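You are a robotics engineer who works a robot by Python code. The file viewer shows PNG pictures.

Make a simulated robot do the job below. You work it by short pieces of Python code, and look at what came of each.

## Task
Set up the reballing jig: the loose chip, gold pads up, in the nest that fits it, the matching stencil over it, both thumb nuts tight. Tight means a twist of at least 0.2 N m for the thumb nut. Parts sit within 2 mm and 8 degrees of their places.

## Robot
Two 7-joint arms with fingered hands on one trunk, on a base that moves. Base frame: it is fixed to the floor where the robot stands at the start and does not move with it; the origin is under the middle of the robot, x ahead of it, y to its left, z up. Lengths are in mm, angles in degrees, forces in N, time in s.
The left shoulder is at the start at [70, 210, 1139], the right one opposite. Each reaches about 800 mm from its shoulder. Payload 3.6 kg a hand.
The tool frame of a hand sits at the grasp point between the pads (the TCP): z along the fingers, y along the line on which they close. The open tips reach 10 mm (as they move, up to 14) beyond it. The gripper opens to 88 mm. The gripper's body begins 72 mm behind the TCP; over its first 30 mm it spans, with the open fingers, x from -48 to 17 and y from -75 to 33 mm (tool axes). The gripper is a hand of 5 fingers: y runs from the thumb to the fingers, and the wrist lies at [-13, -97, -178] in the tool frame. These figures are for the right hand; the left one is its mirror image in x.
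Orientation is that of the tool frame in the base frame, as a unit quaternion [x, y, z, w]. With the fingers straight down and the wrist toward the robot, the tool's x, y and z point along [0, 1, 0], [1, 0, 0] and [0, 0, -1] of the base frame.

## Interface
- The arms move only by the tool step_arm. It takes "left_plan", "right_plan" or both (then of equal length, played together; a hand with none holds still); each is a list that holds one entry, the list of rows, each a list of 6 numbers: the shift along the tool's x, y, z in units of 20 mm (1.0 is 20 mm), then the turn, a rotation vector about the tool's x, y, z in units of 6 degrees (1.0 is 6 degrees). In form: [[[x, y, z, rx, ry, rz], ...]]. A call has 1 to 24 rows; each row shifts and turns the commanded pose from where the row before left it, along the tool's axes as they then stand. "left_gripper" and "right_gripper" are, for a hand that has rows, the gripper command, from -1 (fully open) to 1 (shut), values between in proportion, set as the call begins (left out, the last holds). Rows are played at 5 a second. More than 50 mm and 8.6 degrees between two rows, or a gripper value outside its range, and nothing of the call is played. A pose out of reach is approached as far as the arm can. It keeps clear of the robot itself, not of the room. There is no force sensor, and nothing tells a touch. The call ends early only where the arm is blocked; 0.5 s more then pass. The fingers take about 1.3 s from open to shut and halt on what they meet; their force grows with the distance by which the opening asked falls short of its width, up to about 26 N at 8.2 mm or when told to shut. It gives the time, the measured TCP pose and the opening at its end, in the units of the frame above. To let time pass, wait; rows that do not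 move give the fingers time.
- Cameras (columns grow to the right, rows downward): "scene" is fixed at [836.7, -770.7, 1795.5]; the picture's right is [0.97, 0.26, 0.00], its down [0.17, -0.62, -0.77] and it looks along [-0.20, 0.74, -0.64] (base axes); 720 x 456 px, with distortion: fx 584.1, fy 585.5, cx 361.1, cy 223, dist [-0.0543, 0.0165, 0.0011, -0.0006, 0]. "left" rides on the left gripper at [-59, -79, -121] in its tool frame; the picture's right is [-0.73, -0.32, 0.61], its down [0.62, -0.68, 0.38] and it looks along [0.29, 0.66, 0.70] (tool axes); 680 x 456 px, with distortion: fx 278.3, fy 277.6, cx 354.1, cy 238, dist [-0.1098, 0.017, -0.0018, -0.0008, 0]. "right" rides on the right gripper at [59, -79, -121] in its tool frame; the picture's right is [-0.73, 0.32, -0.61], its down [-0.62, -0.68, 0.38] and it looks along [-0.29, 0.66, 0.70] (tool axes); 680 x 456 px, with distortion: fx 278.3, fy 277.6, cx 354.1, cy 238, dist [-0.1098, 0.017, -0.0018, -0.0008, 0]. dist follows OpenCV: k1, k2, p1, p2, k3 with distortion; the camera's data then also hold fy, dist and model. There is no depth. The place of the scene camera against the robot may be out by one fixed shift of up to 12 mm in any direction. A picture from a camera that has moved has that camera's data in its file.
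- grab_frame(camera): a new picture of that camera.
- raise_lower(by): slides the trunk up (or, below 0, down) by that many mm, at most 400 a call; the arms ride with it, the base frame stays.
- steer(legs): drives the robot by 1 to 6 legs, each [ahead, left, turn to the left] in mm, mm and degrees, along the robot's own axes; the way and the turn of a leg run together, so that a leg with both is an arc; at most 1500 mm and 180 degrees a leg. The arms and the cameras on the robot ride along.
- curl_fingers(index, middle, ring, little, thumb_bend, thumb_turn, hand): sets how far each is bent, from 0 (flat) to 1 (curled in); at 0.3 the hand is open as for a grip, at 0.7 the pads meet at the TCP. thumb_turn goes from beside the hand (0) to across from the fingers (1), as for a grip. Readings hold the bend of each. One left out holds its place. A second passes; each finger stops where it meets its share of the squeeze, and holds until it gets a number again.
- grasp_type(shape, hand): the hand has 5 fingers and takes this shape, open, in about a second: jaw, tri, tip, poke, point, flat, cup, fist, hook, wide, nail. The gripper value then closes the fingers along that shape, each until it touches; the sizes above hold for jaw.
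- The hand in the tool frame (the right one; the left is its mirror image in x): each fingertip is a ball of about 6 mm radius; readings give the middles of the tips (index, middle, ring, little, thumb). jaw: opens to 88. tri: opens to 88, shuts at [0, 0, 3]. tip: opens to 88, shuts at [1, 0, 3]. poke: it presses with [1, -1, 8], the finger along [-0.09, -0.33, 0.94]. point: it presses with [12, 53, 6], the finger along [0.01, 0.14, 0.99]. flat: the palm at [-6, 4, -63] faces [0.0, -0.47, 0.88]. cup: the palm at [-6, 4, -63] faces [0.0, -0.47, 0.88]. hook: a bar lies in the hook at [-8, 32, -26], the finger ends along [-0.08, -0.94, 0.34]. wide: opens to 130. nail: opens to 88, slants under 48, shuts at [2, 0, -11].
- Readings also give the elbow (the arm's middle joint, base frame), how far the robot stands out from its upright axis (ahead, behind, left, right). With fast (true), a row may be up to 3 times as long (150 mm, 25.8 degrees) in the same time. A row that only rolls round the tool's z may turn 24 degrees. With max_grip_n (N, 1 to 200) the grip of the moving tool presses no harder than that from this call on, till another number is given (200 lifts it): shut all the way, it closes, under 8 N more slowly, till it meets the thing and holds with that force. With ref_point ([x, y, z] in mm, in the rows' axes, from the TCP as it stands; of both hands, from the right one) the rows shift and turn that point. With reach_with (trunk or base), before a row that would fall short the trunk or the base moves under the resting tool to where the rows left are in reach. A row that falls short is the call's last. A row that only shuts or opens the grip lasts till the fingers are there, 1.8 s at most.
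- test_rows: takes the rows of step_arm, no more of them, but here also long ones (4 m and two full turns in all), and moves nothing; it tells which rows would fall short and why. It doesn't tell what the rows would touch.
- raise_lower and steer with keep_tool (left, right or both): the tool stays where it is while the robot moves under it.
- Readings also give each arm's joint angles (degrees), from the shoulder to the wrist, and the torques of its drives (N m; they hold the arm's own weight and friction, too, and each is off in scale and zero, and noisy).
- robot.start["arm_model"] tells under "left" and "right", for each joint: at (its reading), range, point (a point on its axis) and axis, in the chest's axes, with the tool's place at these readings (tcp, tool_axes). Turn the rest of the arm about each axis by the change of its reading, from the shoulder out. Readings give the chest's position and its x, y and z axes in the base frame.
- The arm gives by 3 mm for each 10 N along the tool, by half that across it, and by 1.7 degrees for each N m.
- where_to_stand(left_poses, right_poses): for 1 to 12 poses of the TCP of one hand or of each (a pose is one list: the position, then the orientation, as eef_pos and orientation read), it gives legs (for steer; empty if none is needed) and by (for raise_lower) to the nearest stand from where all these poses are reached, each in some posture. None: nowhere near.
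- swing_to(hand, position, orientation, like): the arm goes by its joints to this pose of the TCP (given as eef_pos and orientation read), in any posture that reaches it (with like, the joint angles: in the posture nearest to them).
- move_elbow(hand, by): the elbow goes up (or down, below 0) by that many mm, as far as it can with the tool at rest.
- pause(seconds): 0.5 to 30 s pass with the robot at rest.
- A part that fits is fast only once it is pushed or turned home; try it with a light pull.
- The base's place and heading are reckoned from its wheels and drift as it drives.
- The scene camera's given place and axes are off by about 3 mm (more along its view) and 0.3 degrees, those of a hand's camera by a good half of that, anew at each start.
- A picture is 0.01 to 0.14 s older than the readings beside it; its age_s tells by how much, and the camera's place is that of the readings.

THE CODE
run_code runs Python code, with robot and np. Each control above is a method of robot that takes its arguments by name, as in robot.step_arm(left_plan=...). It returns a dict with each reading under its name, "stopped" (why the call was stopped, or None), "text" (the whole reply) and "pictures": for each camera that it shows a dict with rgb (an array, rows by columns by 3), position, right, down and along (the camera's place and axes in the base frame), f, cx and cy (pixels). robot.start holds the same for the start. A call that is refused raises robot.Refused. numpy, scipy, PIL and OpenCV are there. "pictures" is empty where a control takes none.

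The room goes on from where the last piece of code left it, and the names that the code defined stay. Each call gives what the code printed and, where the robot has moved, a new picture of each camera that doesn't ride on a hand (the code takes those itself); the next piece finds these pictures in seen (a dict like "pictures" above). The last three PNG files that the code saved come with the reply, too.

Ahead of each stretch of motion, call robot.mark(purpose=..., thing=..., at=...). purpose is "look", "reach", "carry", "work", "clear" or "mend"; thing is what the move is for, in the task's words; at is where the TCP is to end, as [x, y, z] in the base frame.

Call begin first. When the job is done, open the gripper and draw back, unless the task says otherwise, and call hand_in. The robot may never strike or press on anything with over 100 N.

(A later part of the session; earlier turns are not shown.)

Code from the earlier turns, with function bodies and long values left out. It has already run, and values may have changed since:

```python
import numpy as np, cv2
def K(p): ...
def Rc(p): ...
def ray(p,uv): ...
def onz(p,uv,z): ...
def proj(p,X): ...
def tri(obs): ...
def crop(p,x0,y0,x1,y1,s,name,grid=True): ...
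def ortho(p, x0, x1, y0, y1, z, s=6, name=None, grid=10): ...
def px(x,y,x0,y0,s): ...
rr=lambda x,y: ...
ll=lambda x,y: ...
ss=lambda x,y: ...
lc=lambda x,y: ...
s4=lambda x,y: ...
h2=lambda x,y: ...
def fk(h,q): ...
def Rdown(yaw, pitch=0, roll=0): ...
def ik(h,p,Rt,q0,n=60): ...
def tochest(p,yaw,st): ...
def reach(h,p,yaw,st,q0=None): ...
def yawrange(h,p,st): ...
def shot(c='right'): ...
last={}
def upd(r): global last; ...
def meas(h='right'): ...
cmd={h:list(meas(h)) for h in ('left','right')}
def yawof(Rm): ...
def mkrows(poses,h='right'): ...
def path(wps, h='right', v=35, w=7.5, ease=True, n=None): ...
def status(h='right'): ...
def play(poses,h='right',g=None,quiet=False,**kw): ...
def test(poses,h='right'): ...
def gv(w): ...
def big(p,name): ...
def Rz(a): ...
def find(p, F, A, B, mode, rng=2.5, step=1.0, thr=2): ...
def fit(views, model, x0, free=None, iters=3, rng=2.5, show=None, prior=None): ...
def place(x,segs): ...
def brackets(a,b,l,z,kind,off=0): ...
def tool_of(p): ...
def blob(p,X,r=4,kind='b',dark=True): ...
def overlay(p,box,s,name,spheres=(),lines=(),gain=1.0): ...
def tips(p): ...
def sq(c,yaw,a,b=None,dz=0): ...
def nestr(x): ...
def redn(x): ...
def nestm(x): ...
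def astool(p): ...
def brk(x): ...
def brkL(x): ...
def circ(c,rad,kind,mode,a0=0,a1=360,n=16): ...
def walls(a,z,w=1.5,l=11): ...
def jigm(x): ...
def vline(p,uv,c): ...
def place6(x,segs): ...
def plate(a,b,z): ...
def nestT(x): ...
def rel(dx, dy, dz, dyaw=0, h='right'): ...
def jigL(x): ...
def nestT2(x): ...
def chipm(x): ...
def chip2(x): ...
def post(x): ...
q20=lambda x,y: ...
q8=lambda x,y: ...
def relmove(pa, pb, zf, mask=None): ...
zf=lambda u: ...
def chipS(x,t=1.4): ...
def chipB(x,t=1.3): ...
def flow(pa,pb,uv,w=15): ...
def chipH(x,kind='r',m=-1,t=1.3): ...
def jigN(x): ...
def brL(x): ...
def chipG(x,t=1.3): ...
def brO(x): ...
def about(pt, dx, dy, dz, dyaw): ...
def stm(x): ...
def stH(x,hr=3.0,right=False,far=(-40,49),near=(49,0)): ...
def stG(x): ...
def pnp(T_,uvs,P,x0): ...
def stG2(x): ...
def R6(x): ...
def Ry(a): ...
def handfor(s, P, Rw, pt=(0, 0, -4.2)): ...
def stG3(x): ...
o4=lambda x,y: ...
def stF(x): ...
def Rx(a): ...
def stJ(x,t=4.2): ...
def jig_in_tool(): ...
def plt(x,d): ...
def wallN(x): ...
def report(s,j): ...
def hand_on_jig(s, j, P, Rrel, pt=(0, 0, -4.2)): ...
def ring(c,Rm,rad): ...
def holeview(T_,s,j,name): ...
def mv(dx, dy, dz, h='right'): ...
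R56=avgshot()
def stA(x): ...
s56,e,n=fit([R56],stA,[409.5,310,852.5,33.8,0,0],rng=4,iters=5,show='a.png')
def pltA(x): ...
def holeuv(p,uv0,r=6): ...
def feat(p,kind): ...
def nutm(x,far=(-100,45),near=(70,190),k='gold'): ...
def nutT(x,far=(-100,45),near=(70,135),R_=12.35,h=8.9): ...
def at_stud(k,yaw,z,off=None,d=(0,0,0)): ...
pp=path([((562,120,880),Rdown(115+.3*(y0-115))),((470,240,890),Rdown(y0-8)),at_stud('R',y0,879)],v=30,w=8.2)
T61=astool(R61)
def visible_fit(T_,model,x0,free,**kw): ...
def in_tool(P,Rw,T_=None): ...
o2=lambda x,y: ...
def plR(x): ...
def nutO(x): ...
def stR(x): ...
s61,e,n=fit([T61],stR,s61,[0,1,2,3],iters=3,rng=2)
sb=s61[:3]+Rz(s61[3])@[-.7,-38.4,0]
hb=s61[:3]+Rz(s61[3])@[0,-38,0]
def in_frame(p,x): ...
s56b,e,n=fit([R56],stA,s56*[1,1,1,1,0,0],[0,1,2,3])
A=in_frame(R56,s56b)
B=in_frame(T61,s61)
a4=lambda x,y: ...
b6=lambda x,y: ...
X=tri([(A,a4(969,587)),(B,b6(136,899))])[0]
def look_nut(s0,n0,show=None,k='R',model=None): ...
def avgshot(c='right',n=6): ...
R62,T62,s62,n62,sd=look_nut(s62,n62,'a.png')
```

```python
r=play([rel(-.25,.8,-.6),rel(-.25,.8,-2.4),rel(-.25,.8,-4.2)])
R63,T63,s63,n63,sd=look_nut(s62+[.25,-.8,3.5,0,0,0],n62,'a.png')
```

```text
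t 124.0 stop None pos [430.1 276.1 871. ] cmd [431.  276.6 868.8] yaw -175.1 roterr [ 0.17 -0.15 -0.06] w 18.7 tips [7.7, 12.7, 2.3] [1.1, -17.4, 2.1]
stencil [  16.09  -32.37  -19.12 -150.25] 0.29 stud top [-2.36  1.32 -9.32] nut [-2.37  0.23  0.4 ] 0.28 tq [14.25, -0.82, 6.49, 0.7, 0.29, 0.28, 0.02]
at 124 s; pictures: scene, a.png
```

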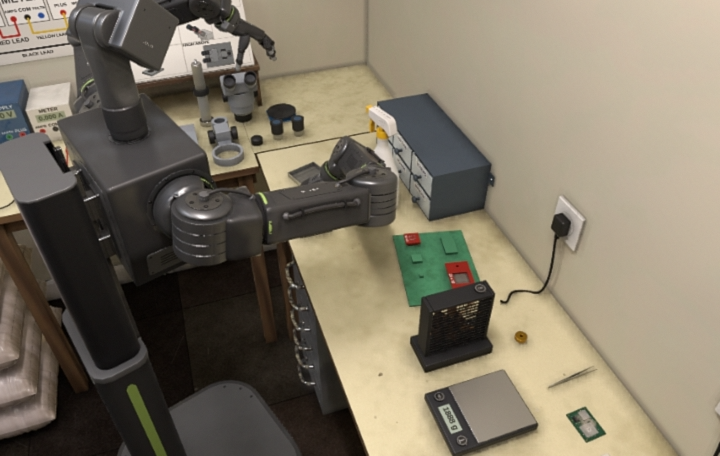

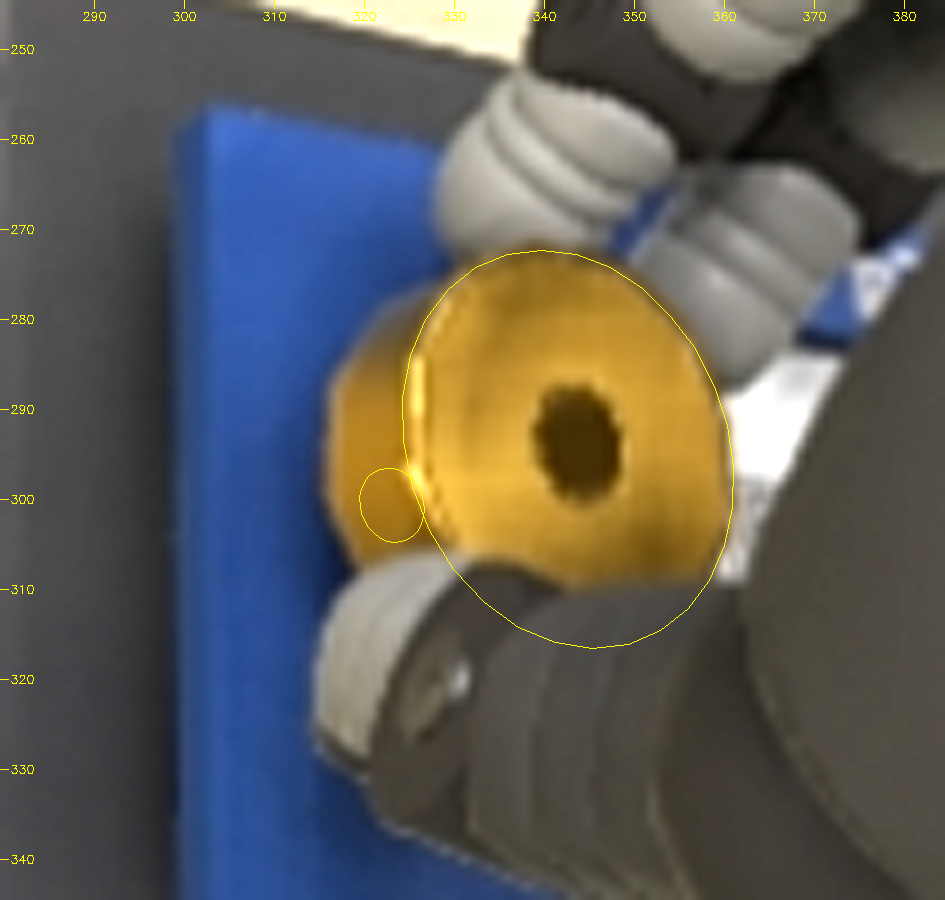

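```python
r=play([rel(0,.4,-1.3),rel(0,.4,-2.8)])
R64,T64,s64,n64,sd=look_nut(s63+[0,-.3,2,0,0,0],n63,'a.png')
print(flow(R63,R64,[(302,256),(343,294),(318,290),(330,262),(316,325)],11))
```

```text
t 124.7 stop None pos [431.6 275.5 868.7] cmd [431.1 276.2 866. ] yaw -175.2 roterr [ 0.17 -0.15 -0.22] w 19.4 tips [7.7, 12.7, 2.3] [-0.5, -16.4, 1.4]
stencil [  16.17  -33.37  -16.36 -150.17] 0.34 stud top [-2.32  0.3  -6.56] nut [-1.82 -0.13  0.4 ] 0.16 tq [13.43, 0.22, 6.45, 0.02, -0.01, 0.27, -0.02]
[[ 3.43 -0.12]
 [ 0.42 -0.49]
 [ 0.37  1.93]
 [ 0.17 -0.24]
 [ 0.99  0.49]]
at 125 s; pictures: scene, a.png
```

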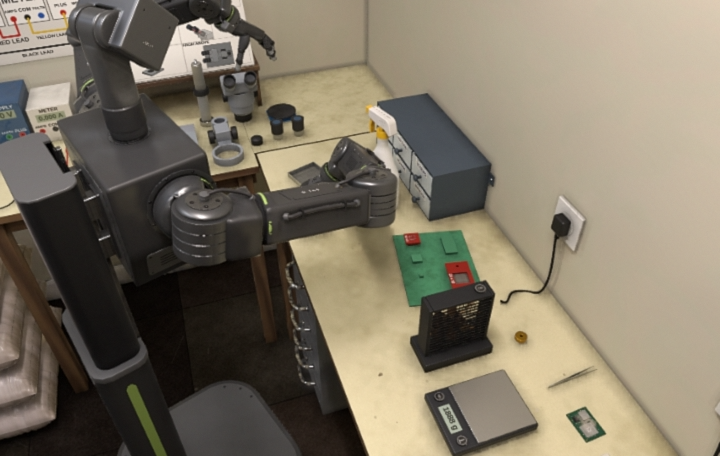

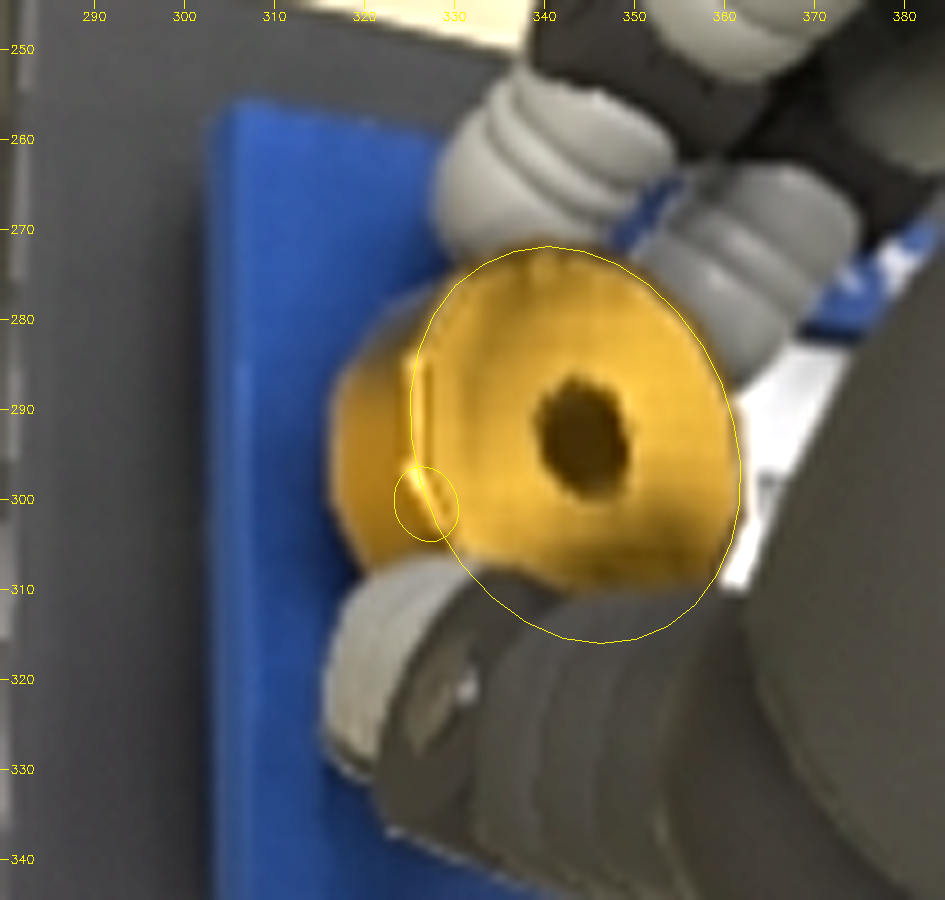

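```python
r=play([rel(0,0,-1.5)])
R65,T65,s65,n65,sd=look_nut(s64+[0,0,1,0,0,0],n64,'a.png')
print(flow(R64,R65,[(305,256),(343,294),(330,262),(317,325)],11))
```

```text
t 125.1 stop None pos [431.6 275.5 868.4] cmd [431.1 276.2 864.5] yaw -175.2 roterr [ 0.17 -0.15 -0.22] w 19.9 tips [7.7, 12.7, 2.3] [-0.5, -16.4, 1.4]
stencil [  16.21  -33.38  -16.04 -150.19] 0.24 stud top [-2.27  0.29 -6.24] nut [-1.53 -0.26  0.4 ] 0.17 tq [13.11, -0.46, 5.81, 0.38, -0.11, 0.2, -0.11]
[[ 0.95 -0.56]
 [ 0.39 -0.26]
 [ 0.07  0.05]
 [ 0.16 -0.14]]
at 125 s; pictures: scene, a.png
```

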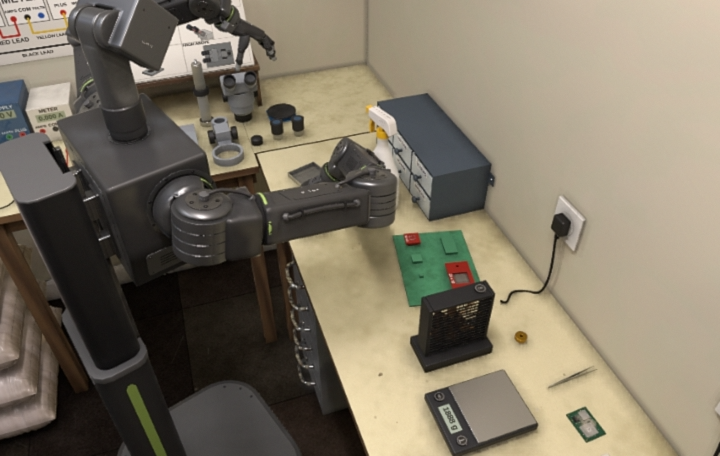

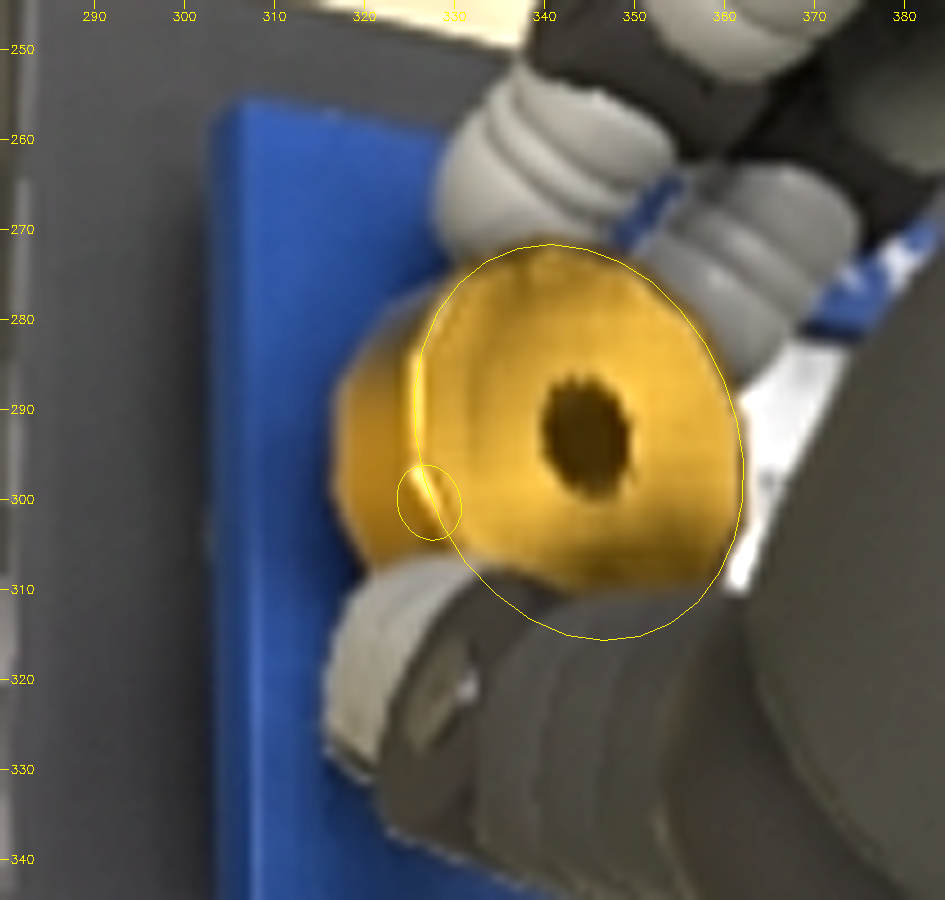

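```python
HM=np.zeros((456,680),'u1')
cv2.fillPoly(HM,[np.array([(323,270),(326,250),(335,232),(358,211),(383,194),(408,186),(423,174),(470,176),(680,210),(680,456),(517,456),(517,412),(467,368),(450,332),(425,345),(400,352),(383,361),(360,357),(352,356),(335,355),(316,350),(303,338),(305,315),(311,288),(319,274)],np.int32)],1)
_feat2=feat
def feat(p,kind):
    if kind=='bl2':
        I=p['rgb'].astype(float);return 150*(I[...,2]-I[...,0])/(I.sum(2)+40)
    return _feat2(p,kind)
def st_auto(T_,x0):
    a,b,t=27,52,4.2;C=R6(x0).T@(T_['position']-np.array(x0[:3]));segs=[]
    for A,B,nrm,d in (((a,-b),(a,b),(1,0),a),((a,b),(-a,b),(0,1),b),((-a,b),(-a,-b),(-1,0),a),((-a,-b),(a,-b),(0,-1),b)):
        z=-t if C[:2]@np.array(nrm)>d else 0;A=np.array([*A,z],float);B=np.array([*B,z],float);n=int(np.linalg.norm(B-A)/4)
        for i in range(1,n-1):
            P,Q=A+(B-A)*i/n,A+(B-A)*(i+.9)/n;uv=proj(T_,np.array([P,Q])@R6(x0).T+x0[:3]).round().astype(int)
            if (uv>5).all() and (uv[:,0]<674).all() and (uv[:,1]<450).all() and not HM[uv[:,1],uv[:,0]].any(): segs.append((P,Q,'bl2',1))
    return lambda x:place6(x,segs)
PW={'R':np.array([431.4,277.3]),'L':np.array([431.4,277.3])+Rz(33.85)[:2,:2]@[0,76]};DEL=np.array([-1.9,1.3,0]);SL={'R':np.array([-.7,-38.4,0]),'L':np.array([0,37.6,0])}
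ZST=849.7
def survey(k,show=None,zn=1.0):
    P=avgshot(n=3);T_=astool(P);p,Rm=cmd['right'];yw=yawof(Rm)
    c=Rz(-yw)@(np.r_[PW[k],ZST]-p)+DEL;x0=np.r_[c-Rz(34.55-yw)@SL[k],34.55-yw,0,0]
    s,e,n=fit([T_],st_auto(T_,x0),x0,[0,1,2,3],iters=5,rng=3.5,show=show and 'b.png')
    sd=s[:3]+Rz(s[3])@SL[k]
    nn,e2,n2=fit([T_],nutO,[sd[0],sd[1],zn,0,0,0],[2],iters=5,rng=3.5)
    n3,e3,_=fit([T_],nutO,nn,[0,1],iters=2)
    print('yaw %.0f cmdz %.1f | stud'%(yw,p[2]),sd,'syaw %.1f rms %.2f n %d | nut z %.2f over stencil %.2f rms %.2f side'%((s[3]+yw+180)%360-180,e,n,nn[2],nn[2]-sd[2],e2),n3[:2]-sd[:2],'| world',(p+Rz(yw)@(sd-DEL)).round(1),'w',last['right_gripper_width'])
    if show: overlay(T_,(280,240,385,345),9,show,[],[ring(sd,np.eye(3),2.5),ring(nn[:3],np.eye(3),12.35)],1.5)
    return P,sd,nn
P,sd,nn=survey('R','a.png',1.5)
NO=np.array([-.4,-1.1,0])
def on(k,yaw,z): return (np.r_[PW[k],z]-Rz(yaw)@NO,Rdown(yaw))
print(on('R',185,864.5)[0],cmd['right'][0])
def stroke(k,y0,y1,z0,z1,step):
    n=int(np.ceil(abs(y1-y0)/step+.8));w=np.ones(n);w[0]=.6;w[-1]=.6;u=np.cumsum(w)/w.sum()
    return [on(k,y0+(y1-y0)*a,z0+(z1-z0)*a) for a in u]
pp=stroke('R',185,15,864.7,864.2,15)
print(robot.test_rows(right_plan=[mkrows(pp)])['text'][:300],len(pp))
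```

```text
Traceback (most recent call last):
  File "code97", line 29, in <module>
    P,sd,nn=survey('R','a.png',1.5)
            ~~~~~~^^^^^^^^^^^^^^^^^
  File "code97", line 22, in survey
    s,e,n=fit([T_],st_auto(T_,x0),x0,[0,1,2,3],iters=5,rng=3.5,show=show and 'b.png')
          ~~~^^^^^^^^^^^^^^^^^^^^^^^^^^^^^^^^^^^^^^^^^^^^^^^^^^^^^^^^^^^^^^^^^^^^^^^^
  File "code12", line 41, in fit
    o=least_squares(res,x[free],loss='soft_l1',f_scale=.25);x[free]=o.x
  File "code12", line 40, in res
    return np.concatenate(rr_)
           ~~~~~~~~~~~~~~^^^^^
ValueError: need at least one array to concatenate
at 125 s; pictures: none, as the robot has not moved
```

```python
import inspect
print(cmd['right'][0], yawof(cmd['right'][1]))
print({k:v for k,v in last.items() if k not in ('pictures','text')})
```

```text
[431.08 276.16 864.5 ] -175.00000000000003
{'stopped': None, 'time': 125.1, 'left_eef_pos': [238.9, 464.4, 1166.7], 'left_orientation': [0.319, 0.948, -0.002, 0.001], 'left_gripper_width': 87.8, 'left_shape': 'jaw', 'left_bend': [0.3, 0.3, 0.3, 0.3, 0.3, 0.97], 'left_fingertips': [[-4.5, 49.3, 1.4], [9.8, 50.1, 2.1], [22.6, 50.4, 0.0], [35.2, 47.9, -16.1], [-0.1, -50.2, 1.0]], 'left_joint angles': [123.3, 78.0, -98.2, 119.1, 83.5, -80.0, 41.7], 'left_joint torques': [6.54, -5.08, 5.81, -1.6, -0.52, 0.41, 0.2], 'left_elbow': [-96.6, 317.5, 1247.1], 'right_eef_pos': [431.6, 275.5, 868.4], 'right_orientation': [0.736, -0.677, 0.0, -0.002], 'right_gripper_width': 19.9, 'right_shape': 'tri', 'right_bend': [0.63, 0.62, 1.0, 1.0, 0.59, 1.0], 'right_fingertips': [[7.7, 12.7, 2.3], [-6.9, 15.4, 3.5], [-20.6, -4.2, -54.7], [-30.8, -4.6, -59.8], [-0.5, -16.4, 1.4]], 'right_joint angles': [79.6, 12.8, -103.8, 77.0, 121.9, -61.0, -81.5], 'right_joint torques': [13.11, -0.46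, 5.81, 0.38, -0.11, 0.2, -0.11], 'right_elbow': [634.8, 37.6, 1142.5], "right joints allow a turn about the tool's z of": [40.0, -50.0], 'trunk travel left (down, up)': [-735.0, 205.0], 'robot x, y, heading': [210.8, -105.8, 52.8], 'stands out': [569.0, 267.0, 573.0, 320.0], 'chest position': [212.5, -101.5, 1200.9], 'chest axes': [[0.6052, 0.7961, -0.0022], [-0.7961, 0.6052, -0.0013], [0.0003, 0.0026, 1.0]]}
at 125 s; pictures: none, as the robot has not moved
```

```python
from PIL import Image
P0=avgshot(n=3)
Image.fromarray(P0['rgb'].astype(np.uint8)).resize((1360,912),Image.LANCZOS).save('a.png')
S0=robot.grab_frame(camera='scene')
print(S0.keys())
Image.fromarray(S0['pictures']['scene']['rgb']).resize((1440,912),Image.LANCZOS).save('b.png')
P,T_,s,nn,stud=look_nut(s65,n65,'c.png')
```

```text
dict_keys(['stopped', 'text', 'taken', 'pictures'])
stencil [  16.18  -33.37  -16.   -150.2 ] 0.24 stud top [-2.29  0.3  -6.2 ] nut [-1.54 -0.25  0.4 ] 0.17 tq [13.11, -0.46, 5.81, 0.38, -0.11, 0.2, -0.11]
at 125 s; pictures: a.png, b.png, c.png
```

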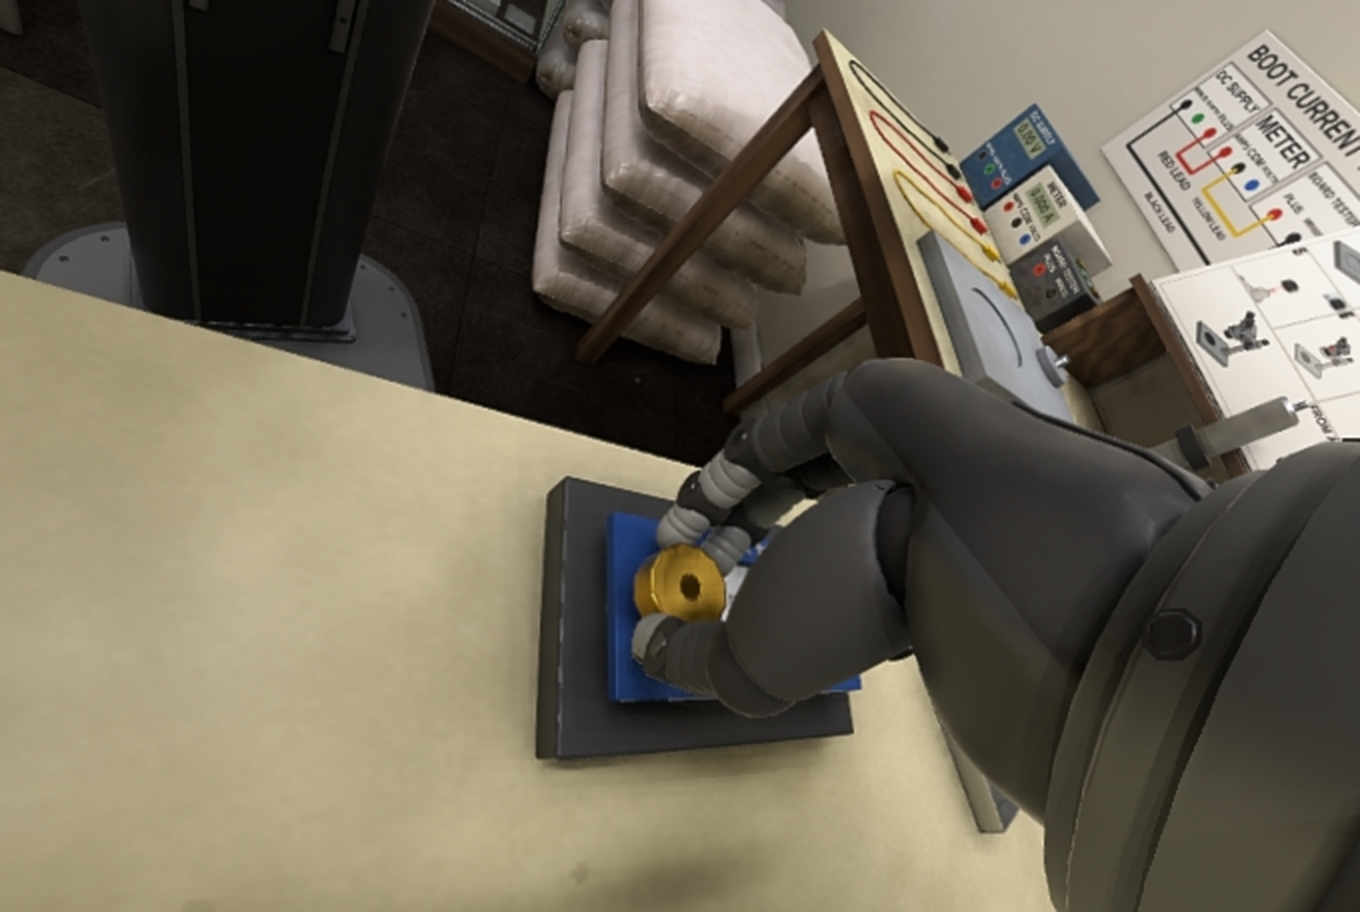

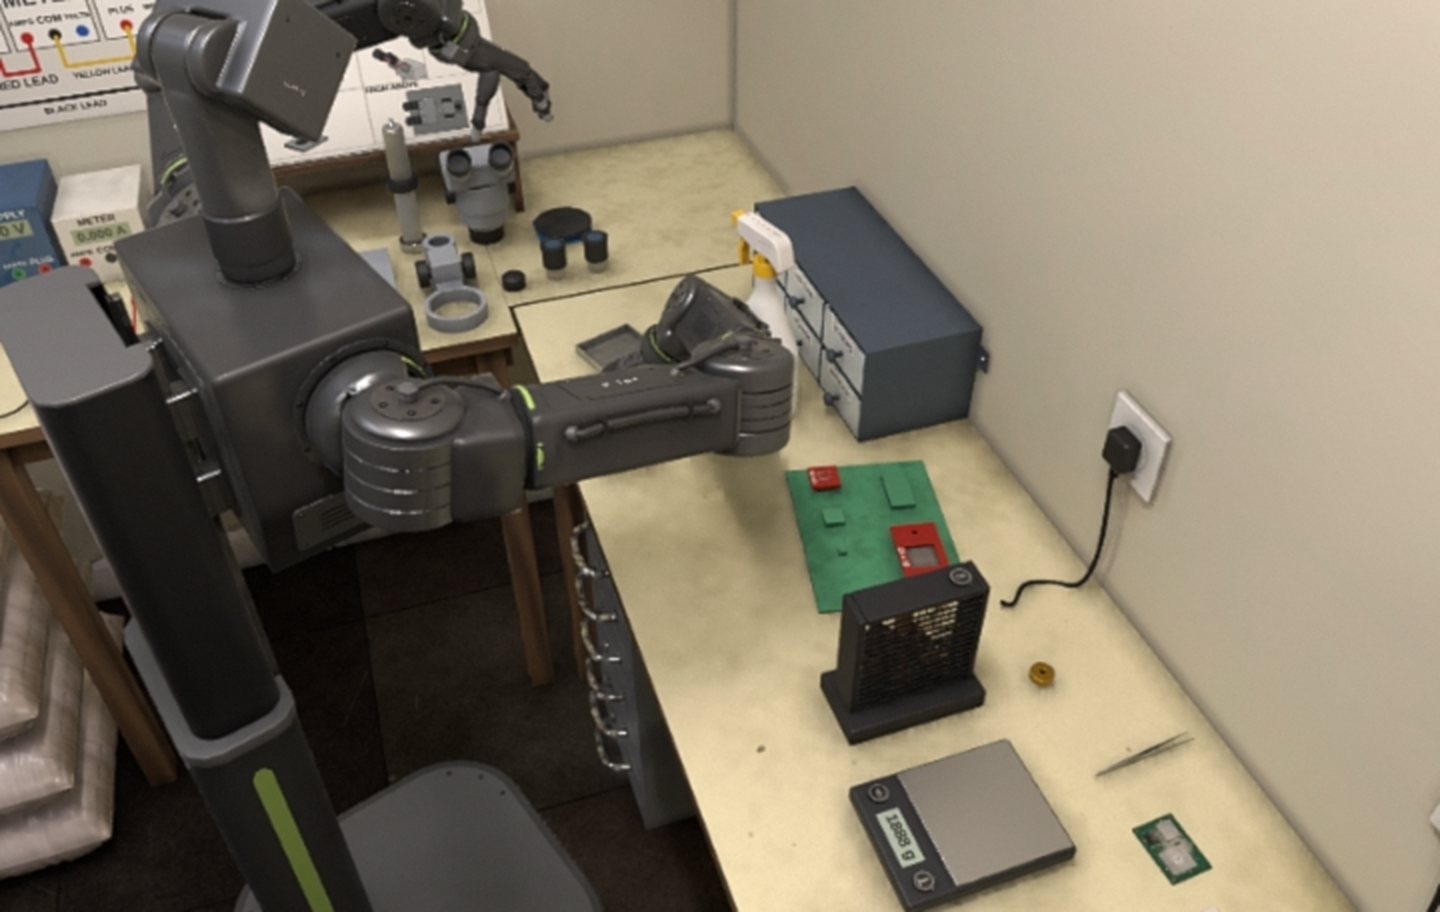

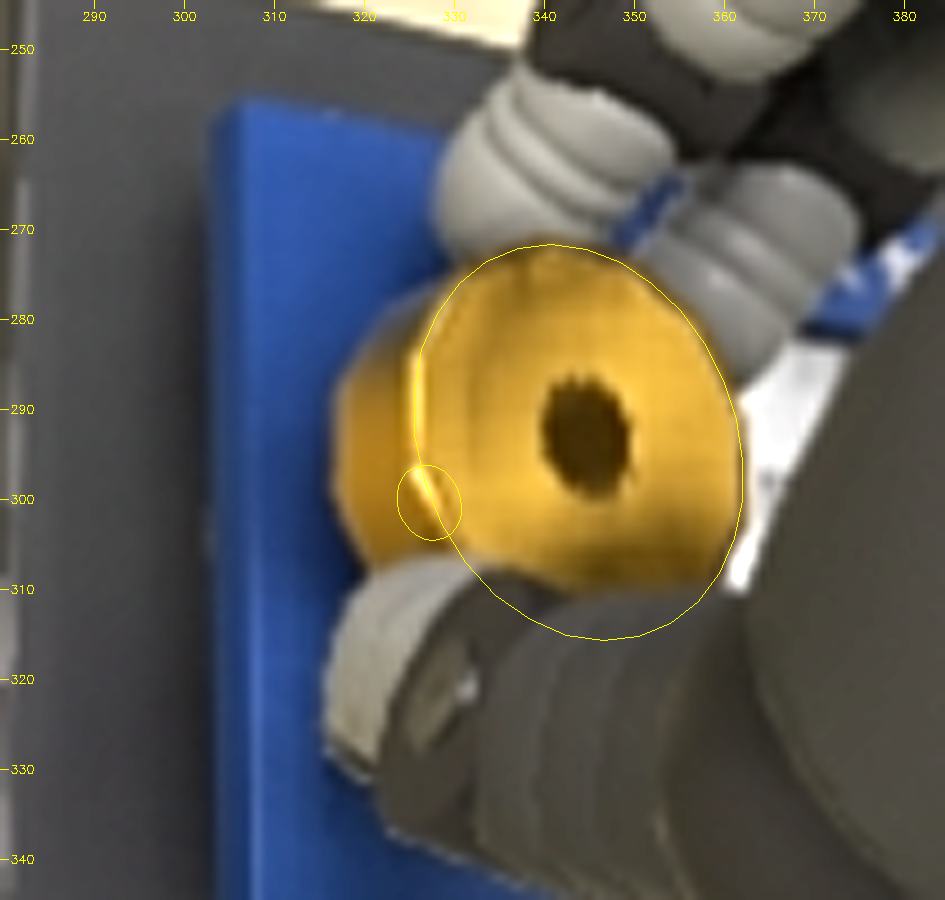

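```python
NO=np.array([-.4,-1.1,0])
def on(k,yaw,z): return (np.r_[PW[k],z]-Rz(yaw)@NO,Rdown(yaw))
def stroke(k,y0,y1,z0,z1,step=15):
    n=int(np.ceil(abs(y1-y0)/step+1.2));wt=np.ones(n);wt[0]=.55;wt[-1]=.3
    if n>3: wt[-2]=.8
    s=np.cumsum(wt)/wt.sum()
    return [on(k,y0+u*(y1-y0),z0+u*(z1-z0)) for u in s]
print(PW, on('R',185,864.5)[0], cmd['right'][0])
ps=stroke('R',185,15,864.7,864.2,15)
print(np.round(mkrows(ps),3))
test(ps)
```

```text
{'R': array([431.4, 277.3]), 'L': array([389.07, 340.42])} [431.1  276.17 864.5 ] [431.08 276.16 864.5 ]
[[-0.    0.01 -0.01  0.    0.    1.34]
 [-0.01  0.01  0.    0.    0.    2.43]
 [-0.01  0.01  0.    0.    0.    2.43]
 [-0.01  0.01  0.    0.    0.    2.43]
 [-0.01  0.01  0.    0.    0.    2.43]
 [-0.01  0.01  0.    0.    0.    2.43]
 [-0.01  0.01  0.    0.    0.    2.43]
 [-0.01  0.01  0.    0.    0.    2.43]
 [-0.01  0.01  0.    0.    0.    2.43]
 [-0.01  0.01  0.    0.    0.    2.43]
 [-0.01  0.01  0.    0.    0.    2.43]
 [-0.01  0.01  0.    0.    0.    1.95]
 [-0.    0.    0.    0.    0.    0.73]]
every row is in reach
right fingertips at the last pose, as now bent (base frame): [[442.0, 289.0, 863.0], [448.0, 275.0, 863.0], [433.0, 257.0, 921.0], [435.0, 247.0, 925.0], [415.0, 274.0, 864.0]]
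at 125 s; pictures: scene
```

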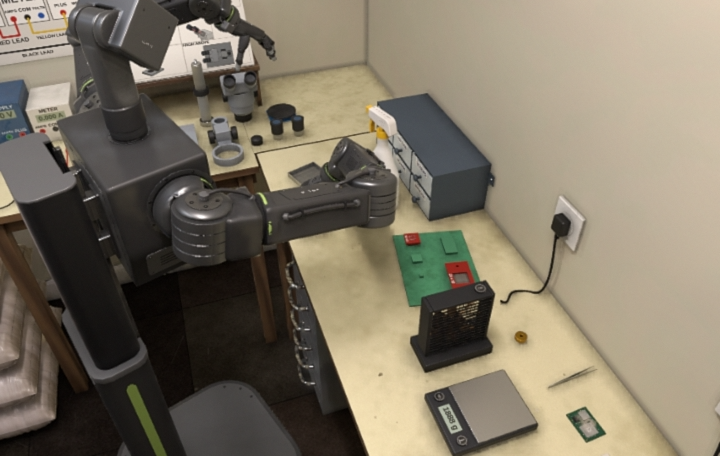

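```python
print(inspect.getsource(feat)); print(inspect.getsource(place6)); print(R6, SL, DEL, ZST, HM.shape, HM.mean())
P=P0;T_=astool(P);p,Rm=cmd['right'];yw=yawof(Rm);k='R'
c=Rz(-yw)@(np.r_[PW[k],ZST]-p)+DEL;x0=np.r_[c-Rz(34.55-yw)@SL[k],34.55-yw,0,0]
print(x0,s65)
M=st_auto(T_,x0)(x0);print(len(M));print(M[:2])
print(stR(np.array(s65))[:3])
Image.fromarray((P['rgb']*(1-.6*HM[...,None])).astype('u1')).save('a.png')
```

```text
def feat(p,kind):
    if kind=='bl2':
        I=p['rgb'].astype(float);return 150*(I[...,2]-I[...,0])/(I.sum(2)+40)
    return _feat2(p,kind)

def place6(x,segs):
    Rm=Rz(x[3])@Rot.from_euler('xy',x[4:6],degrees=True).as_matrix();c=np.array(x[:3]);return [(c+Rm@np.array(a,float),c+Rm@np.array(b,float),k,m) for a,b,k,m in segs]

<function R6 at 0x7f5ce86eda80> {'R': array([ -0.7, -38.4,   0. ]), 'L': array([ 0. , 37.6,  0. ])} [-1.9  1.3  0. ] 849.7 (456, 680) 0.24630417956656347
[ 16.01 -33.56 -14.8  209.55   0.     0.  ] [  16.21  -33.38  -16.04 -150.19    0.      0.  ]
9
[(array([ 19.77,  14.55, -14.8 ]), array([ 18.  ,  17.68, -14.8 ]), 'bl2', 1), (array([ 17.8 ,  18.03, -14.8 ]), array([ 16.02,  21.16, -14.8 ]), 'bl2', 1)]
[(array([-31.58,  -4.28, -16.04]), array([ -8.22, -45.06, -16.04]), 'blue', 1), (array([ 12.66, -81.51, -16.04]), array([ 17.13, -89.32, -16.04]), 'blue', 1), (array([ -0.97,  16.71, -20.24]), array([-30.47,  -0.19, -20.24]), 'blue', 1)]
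at 125 s; pictures: a.png
```

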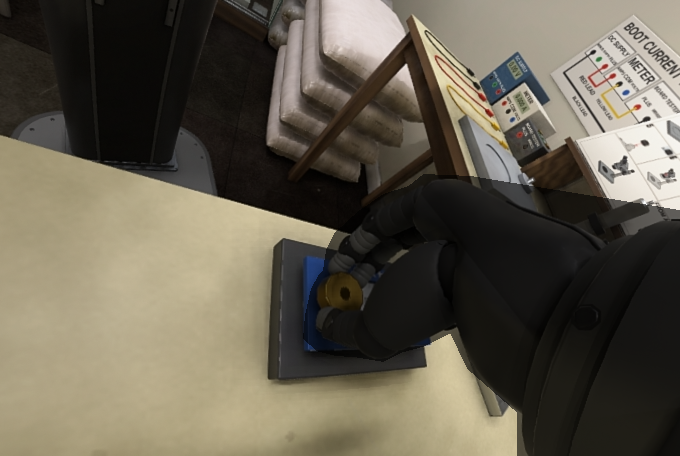

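```python
robot.mark(purpose='work',thing='thumb nut on the right stud',at=[float(v) for v in on('R',15,864.2)[0]])
ps=stroke('R',185,15,864.7,864.2,15)
try:
    r=play(ps,g=1,max_grip_n=10)
    print(last['right_joint torques'],last['right_joint angles'],last["right joints allow a turn about the tool's z of"])
    P1=avgshot(n=3)
    Image.fromarray(P1['rgb'].astype(np.uint8)).resize((1360,912),Image.LANCZOS).save('a.png')
except robot.Refused as e:
    print('refused',e)
```

```text
t 128.3 stop None pos [431.3 277.8 866.6] cmd [431.5 278.5 864.2] yaw 15.3 roterr [0.23 0.11 0.27] w 17.9 tips [8.2, 14.0, 3.3] [0.8, -16.5, 2.1]
[12.57, 0.49, 4.76, -1.01, -0.45, 0.03, 0.08] [98.5, -11.8, -127.2, 94.6, 73.0, -80.9, 149.1] [30.0, -220.0]
at 128 s; pictures: scene, a.png
```

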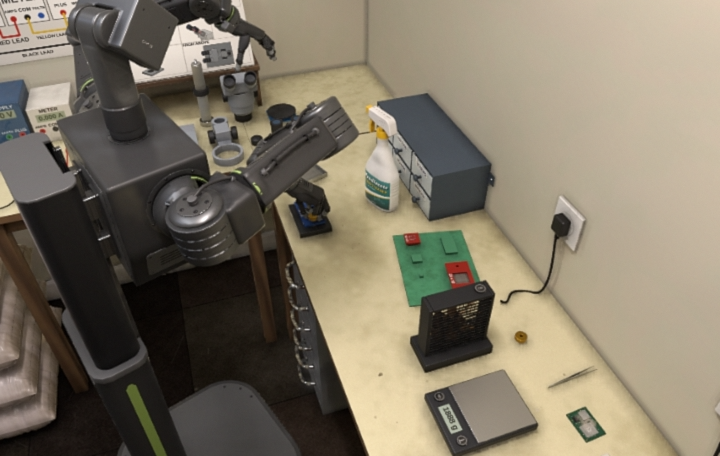

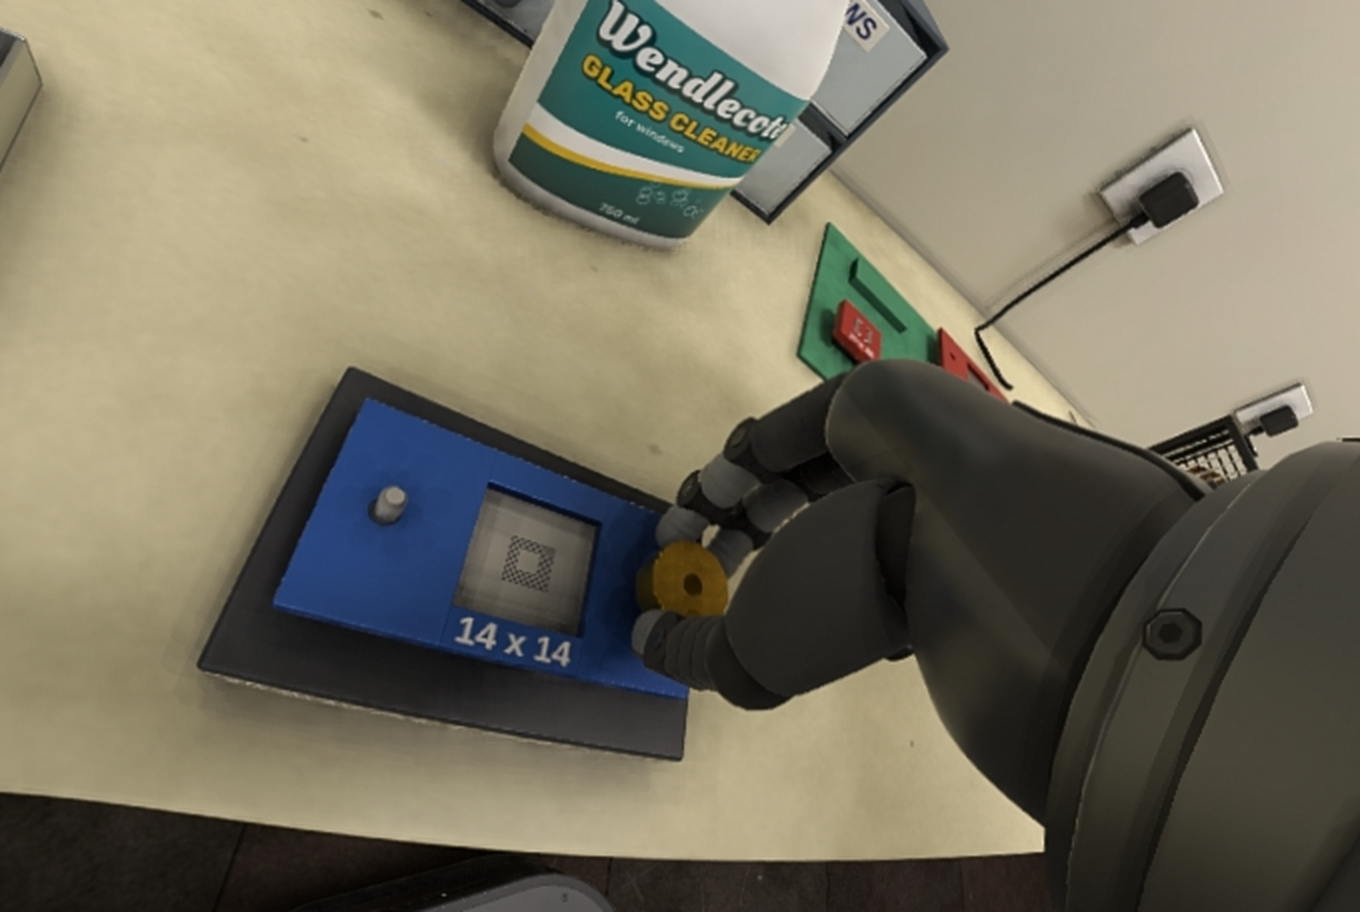

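```python
def st_auto(T_,x0,P=None):
    a,b,t=27,52,4.2;C=R6(x0).T@(T_['position']-np.array(x0[:3]));segs=[]
    I=T_['rgb'].astype(float);B=(I[...,2]-I[...,0])/(I.sum(2)+40)
    for A,B_,nrm,d in (((a,-b),(a,b),(1,0),a),((a,b),(-a,b),(0,1),b),((-a,b),(-a,-b),(-1,0),a),((-a,-b),(a,-b),(0,-1),b)):
        z=-t if C[:2]@np.array(nrm)>d else 0;A=np.array([*A,z],float);B_=np.array([*B_,z],float);n=int(np.linalg.norm(B_-A)/6)
        for i in range(0,n):
            P,Q=A+(B_-A)*(i+.1)/n,A+(B_-A)*(i+.9)/n
            if i==0: P=A+(B_-A)*.4/n
            if i==n-1: Q=A+(B_-A)*(i+.6)/n
            uv=proj(T_,np.array([P,Q])@R6(x0).T+x0[:3]).round().astype(int)
            if (uv>5).all() and (uv[:,0]<674).all() and (uv[:,1]<450).all() and not HM2[uv[:,1],uv[:,0]].any(): segs.append((P,Q,'bl2',1))
    return lambda x:place6(x,segs)
HM2=np.zeros((456,680),'u1')
cv2.fillPoly(HM2,[np.array([(313,290),(325,258),(338,238),(365,210),(430,177),(500,195),(680,215),(680,456),(518,456),(518,408),(470,370),(448,334),(400,352),(382,359),(355,353),(325,342),(312,325)],np.int32)],1);HM2=HM2>0
T_=astool(P1);p,Rm=cmd['right'];yw=yawof(Rm);k='R'
c=Rz(-yw)@(np.r_[PW[k],ZST]-p)+DEL;x0=np.r_[c-Rz(34.55-yw)@SL[k],34.55-yw,0,0]
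M=st_auto(T_,x0)(x0);print(len(M),x0)
F=feat(T_,'bl2');print(F.shape,F.min(),F.max())
print([len(find(T_,F,m[0],m[1],1,3.5)) for m in M])
print([len(find(T_,F,m[0],m[1],-1,3.5)) for m in M])
im=np.ascontiguousarray(cv2.resize(P1['rgb'].astype('u1'),None,fx=2,fy=2))
for m in M: cv2.polylines(im,[(proj(T_,[m[0],m[1]])*2+1).astype(np.int32)],False,(255,0,255),1)
Image.fromarray(im).save('a.png')
```

```text
40 [-14.49  36.62 -14.5   19.55   0.     0.  ]
(456, 680) -82.83582089552239 57.4468085106383
[4, 4, 4, 4, 4, 4, 4, 4, 4, 4, 4, 4, 4, 3, 2, 4, 4, 4, 4, 4, 4, 4, 2, 3, 4, 4, 4, 4, 4, 4, 4, 4, 4, 4, 4, 4, 4, 4, 4, 3]
[0, 0, 0, 0, 0, 0, 0, 0, 0, 0, 0, 0, 0, 0, 0, 0, 0, 0, 0, 0, 0, 0, 0, 0, 0, 0, 0, 0, 2, 0, 0, 0, 0, 0, 0, 0, 0, 1, 0, 0]
at 128 s; pictures: a.png
```

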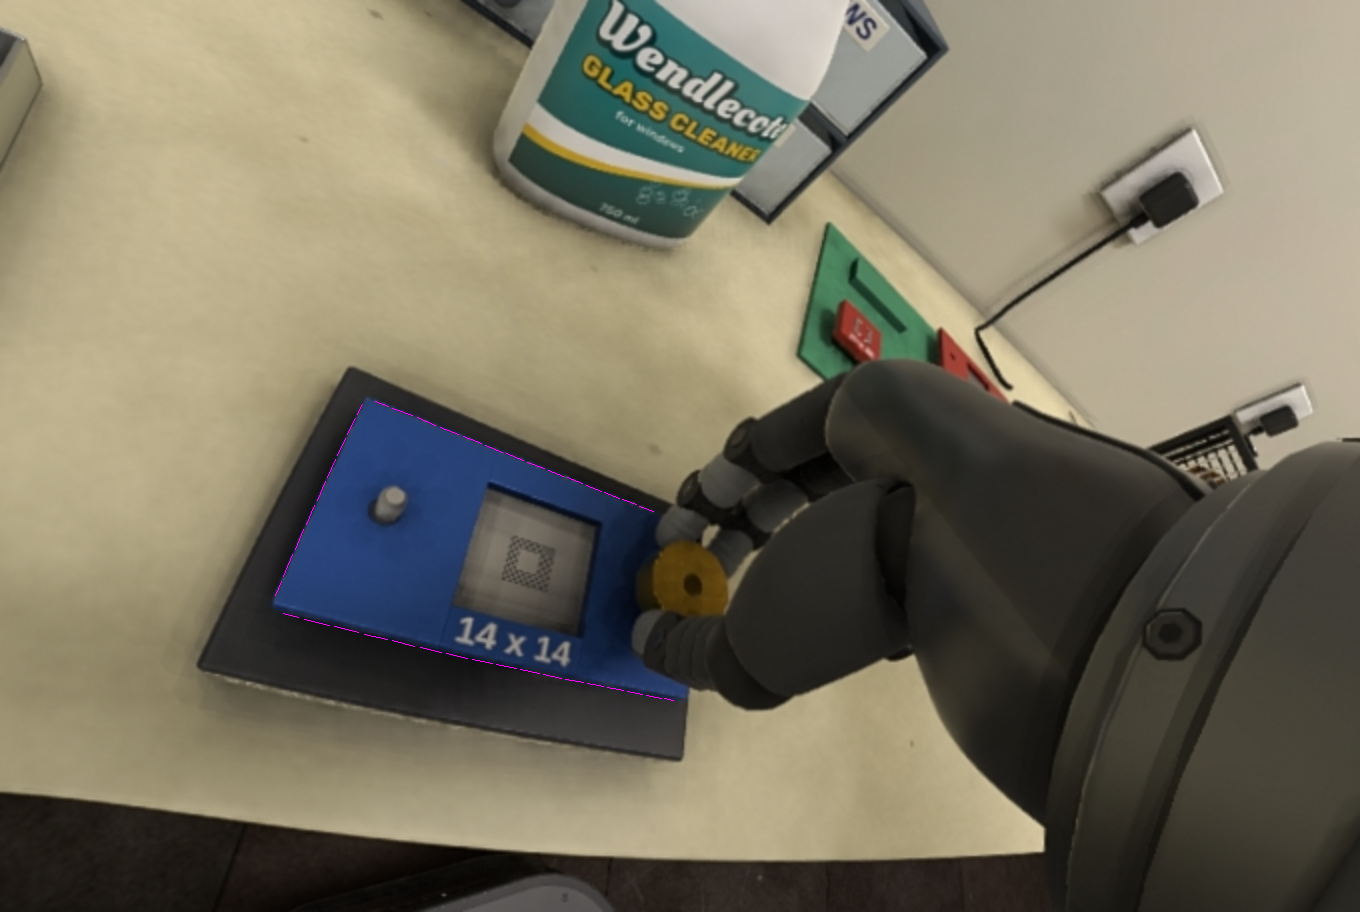

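```python
def survey(k,show=None,zn=1.0,P=None,pose=None):
    P=P or avgshot(n=3);T_=astool(P);p,Rm=pose or cmd['right'];yw=yawof(Rm)
    c=Rz(-yw)@(np.r_[PW[k],ZST]-p)+DEL;x0=np.r_[c-Rz(34.55-yw)@SL[k],34.55-yw,0,0]
    s,e,n=fit([T_],st_auto(T_,x0),x0,[0,1,2,3],iters=5,rng=3.5)
    sd=s[:3]+Rz(s[3])@SL[k]
    print('yaw %.0f cmdz %.1f | stud'%(yw,p[2]),sd.round(2),'syaw %.1f rms %.2f n %d'%((s[3]+yw+180)%360-180,e,n),'| world',(p+Rz(yw)@(sd-DEL)).round(1),'w',last['right_gripper_width'])
    nn=None
    try:
        nn,e2,n2=fit([T_],nutO,[sd[0],sd[1],zn,0,0,0],[2],iters=5,rng=3.5)
        n3,e3,_=fit([T_],nutO,nn,[0,1],iters=2)
        n4,e4,_=fit([T_],nutO,n3,[0,1,2],iters=2)
        print(' nut z %.2f over stencil %.2f rms %.2f side'%(nn[2],nn[2]-sd[2],e2),(n3[:2]-sd[:2]).round(2),'free',n4[:3].round(2),round(e4,2))
    except Exception as ex: print('nut fit failed',ex)
    if show: overlay(T_,(280,240,385,345),9,show,[],[ring(sd,np.eye(3),2.5)]+([ring(nn[:3],np.eye(3),12.35)] if nn is not None else []),1.5)
    return P,sd,nn
_=survey('R','a.png',P=P1)
_=survey('R','b.png',P=P0,pose=on('R',185,864.5))
```

```text
yaw 15 cmdz 864.2 | stud [ -2.18   0.63 -13.95] syaw 34.5 rms 0.49 n 151 | world [431.4 277.7 850.2] w 17.9
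 nut z 3.18 over stencil 17.14 rms 0.31 side [-0.1  -0.12] free [-2.13  0.4   2.97] 0.24
yaw -175 cmdz 864.5 | stud [ -1.38   0.36 -17.5 ] syaw 34.6 rms 0.37 n 56 | world [430.5 277.1 847. ] w 17.9
 nut z 0.84 over stencil 18.34 rms 0.64 side [-0.48 -0.42] free [-1.78 -0.11  0.74] 0.17
at 128 s; pictures: a.png, b.png
```

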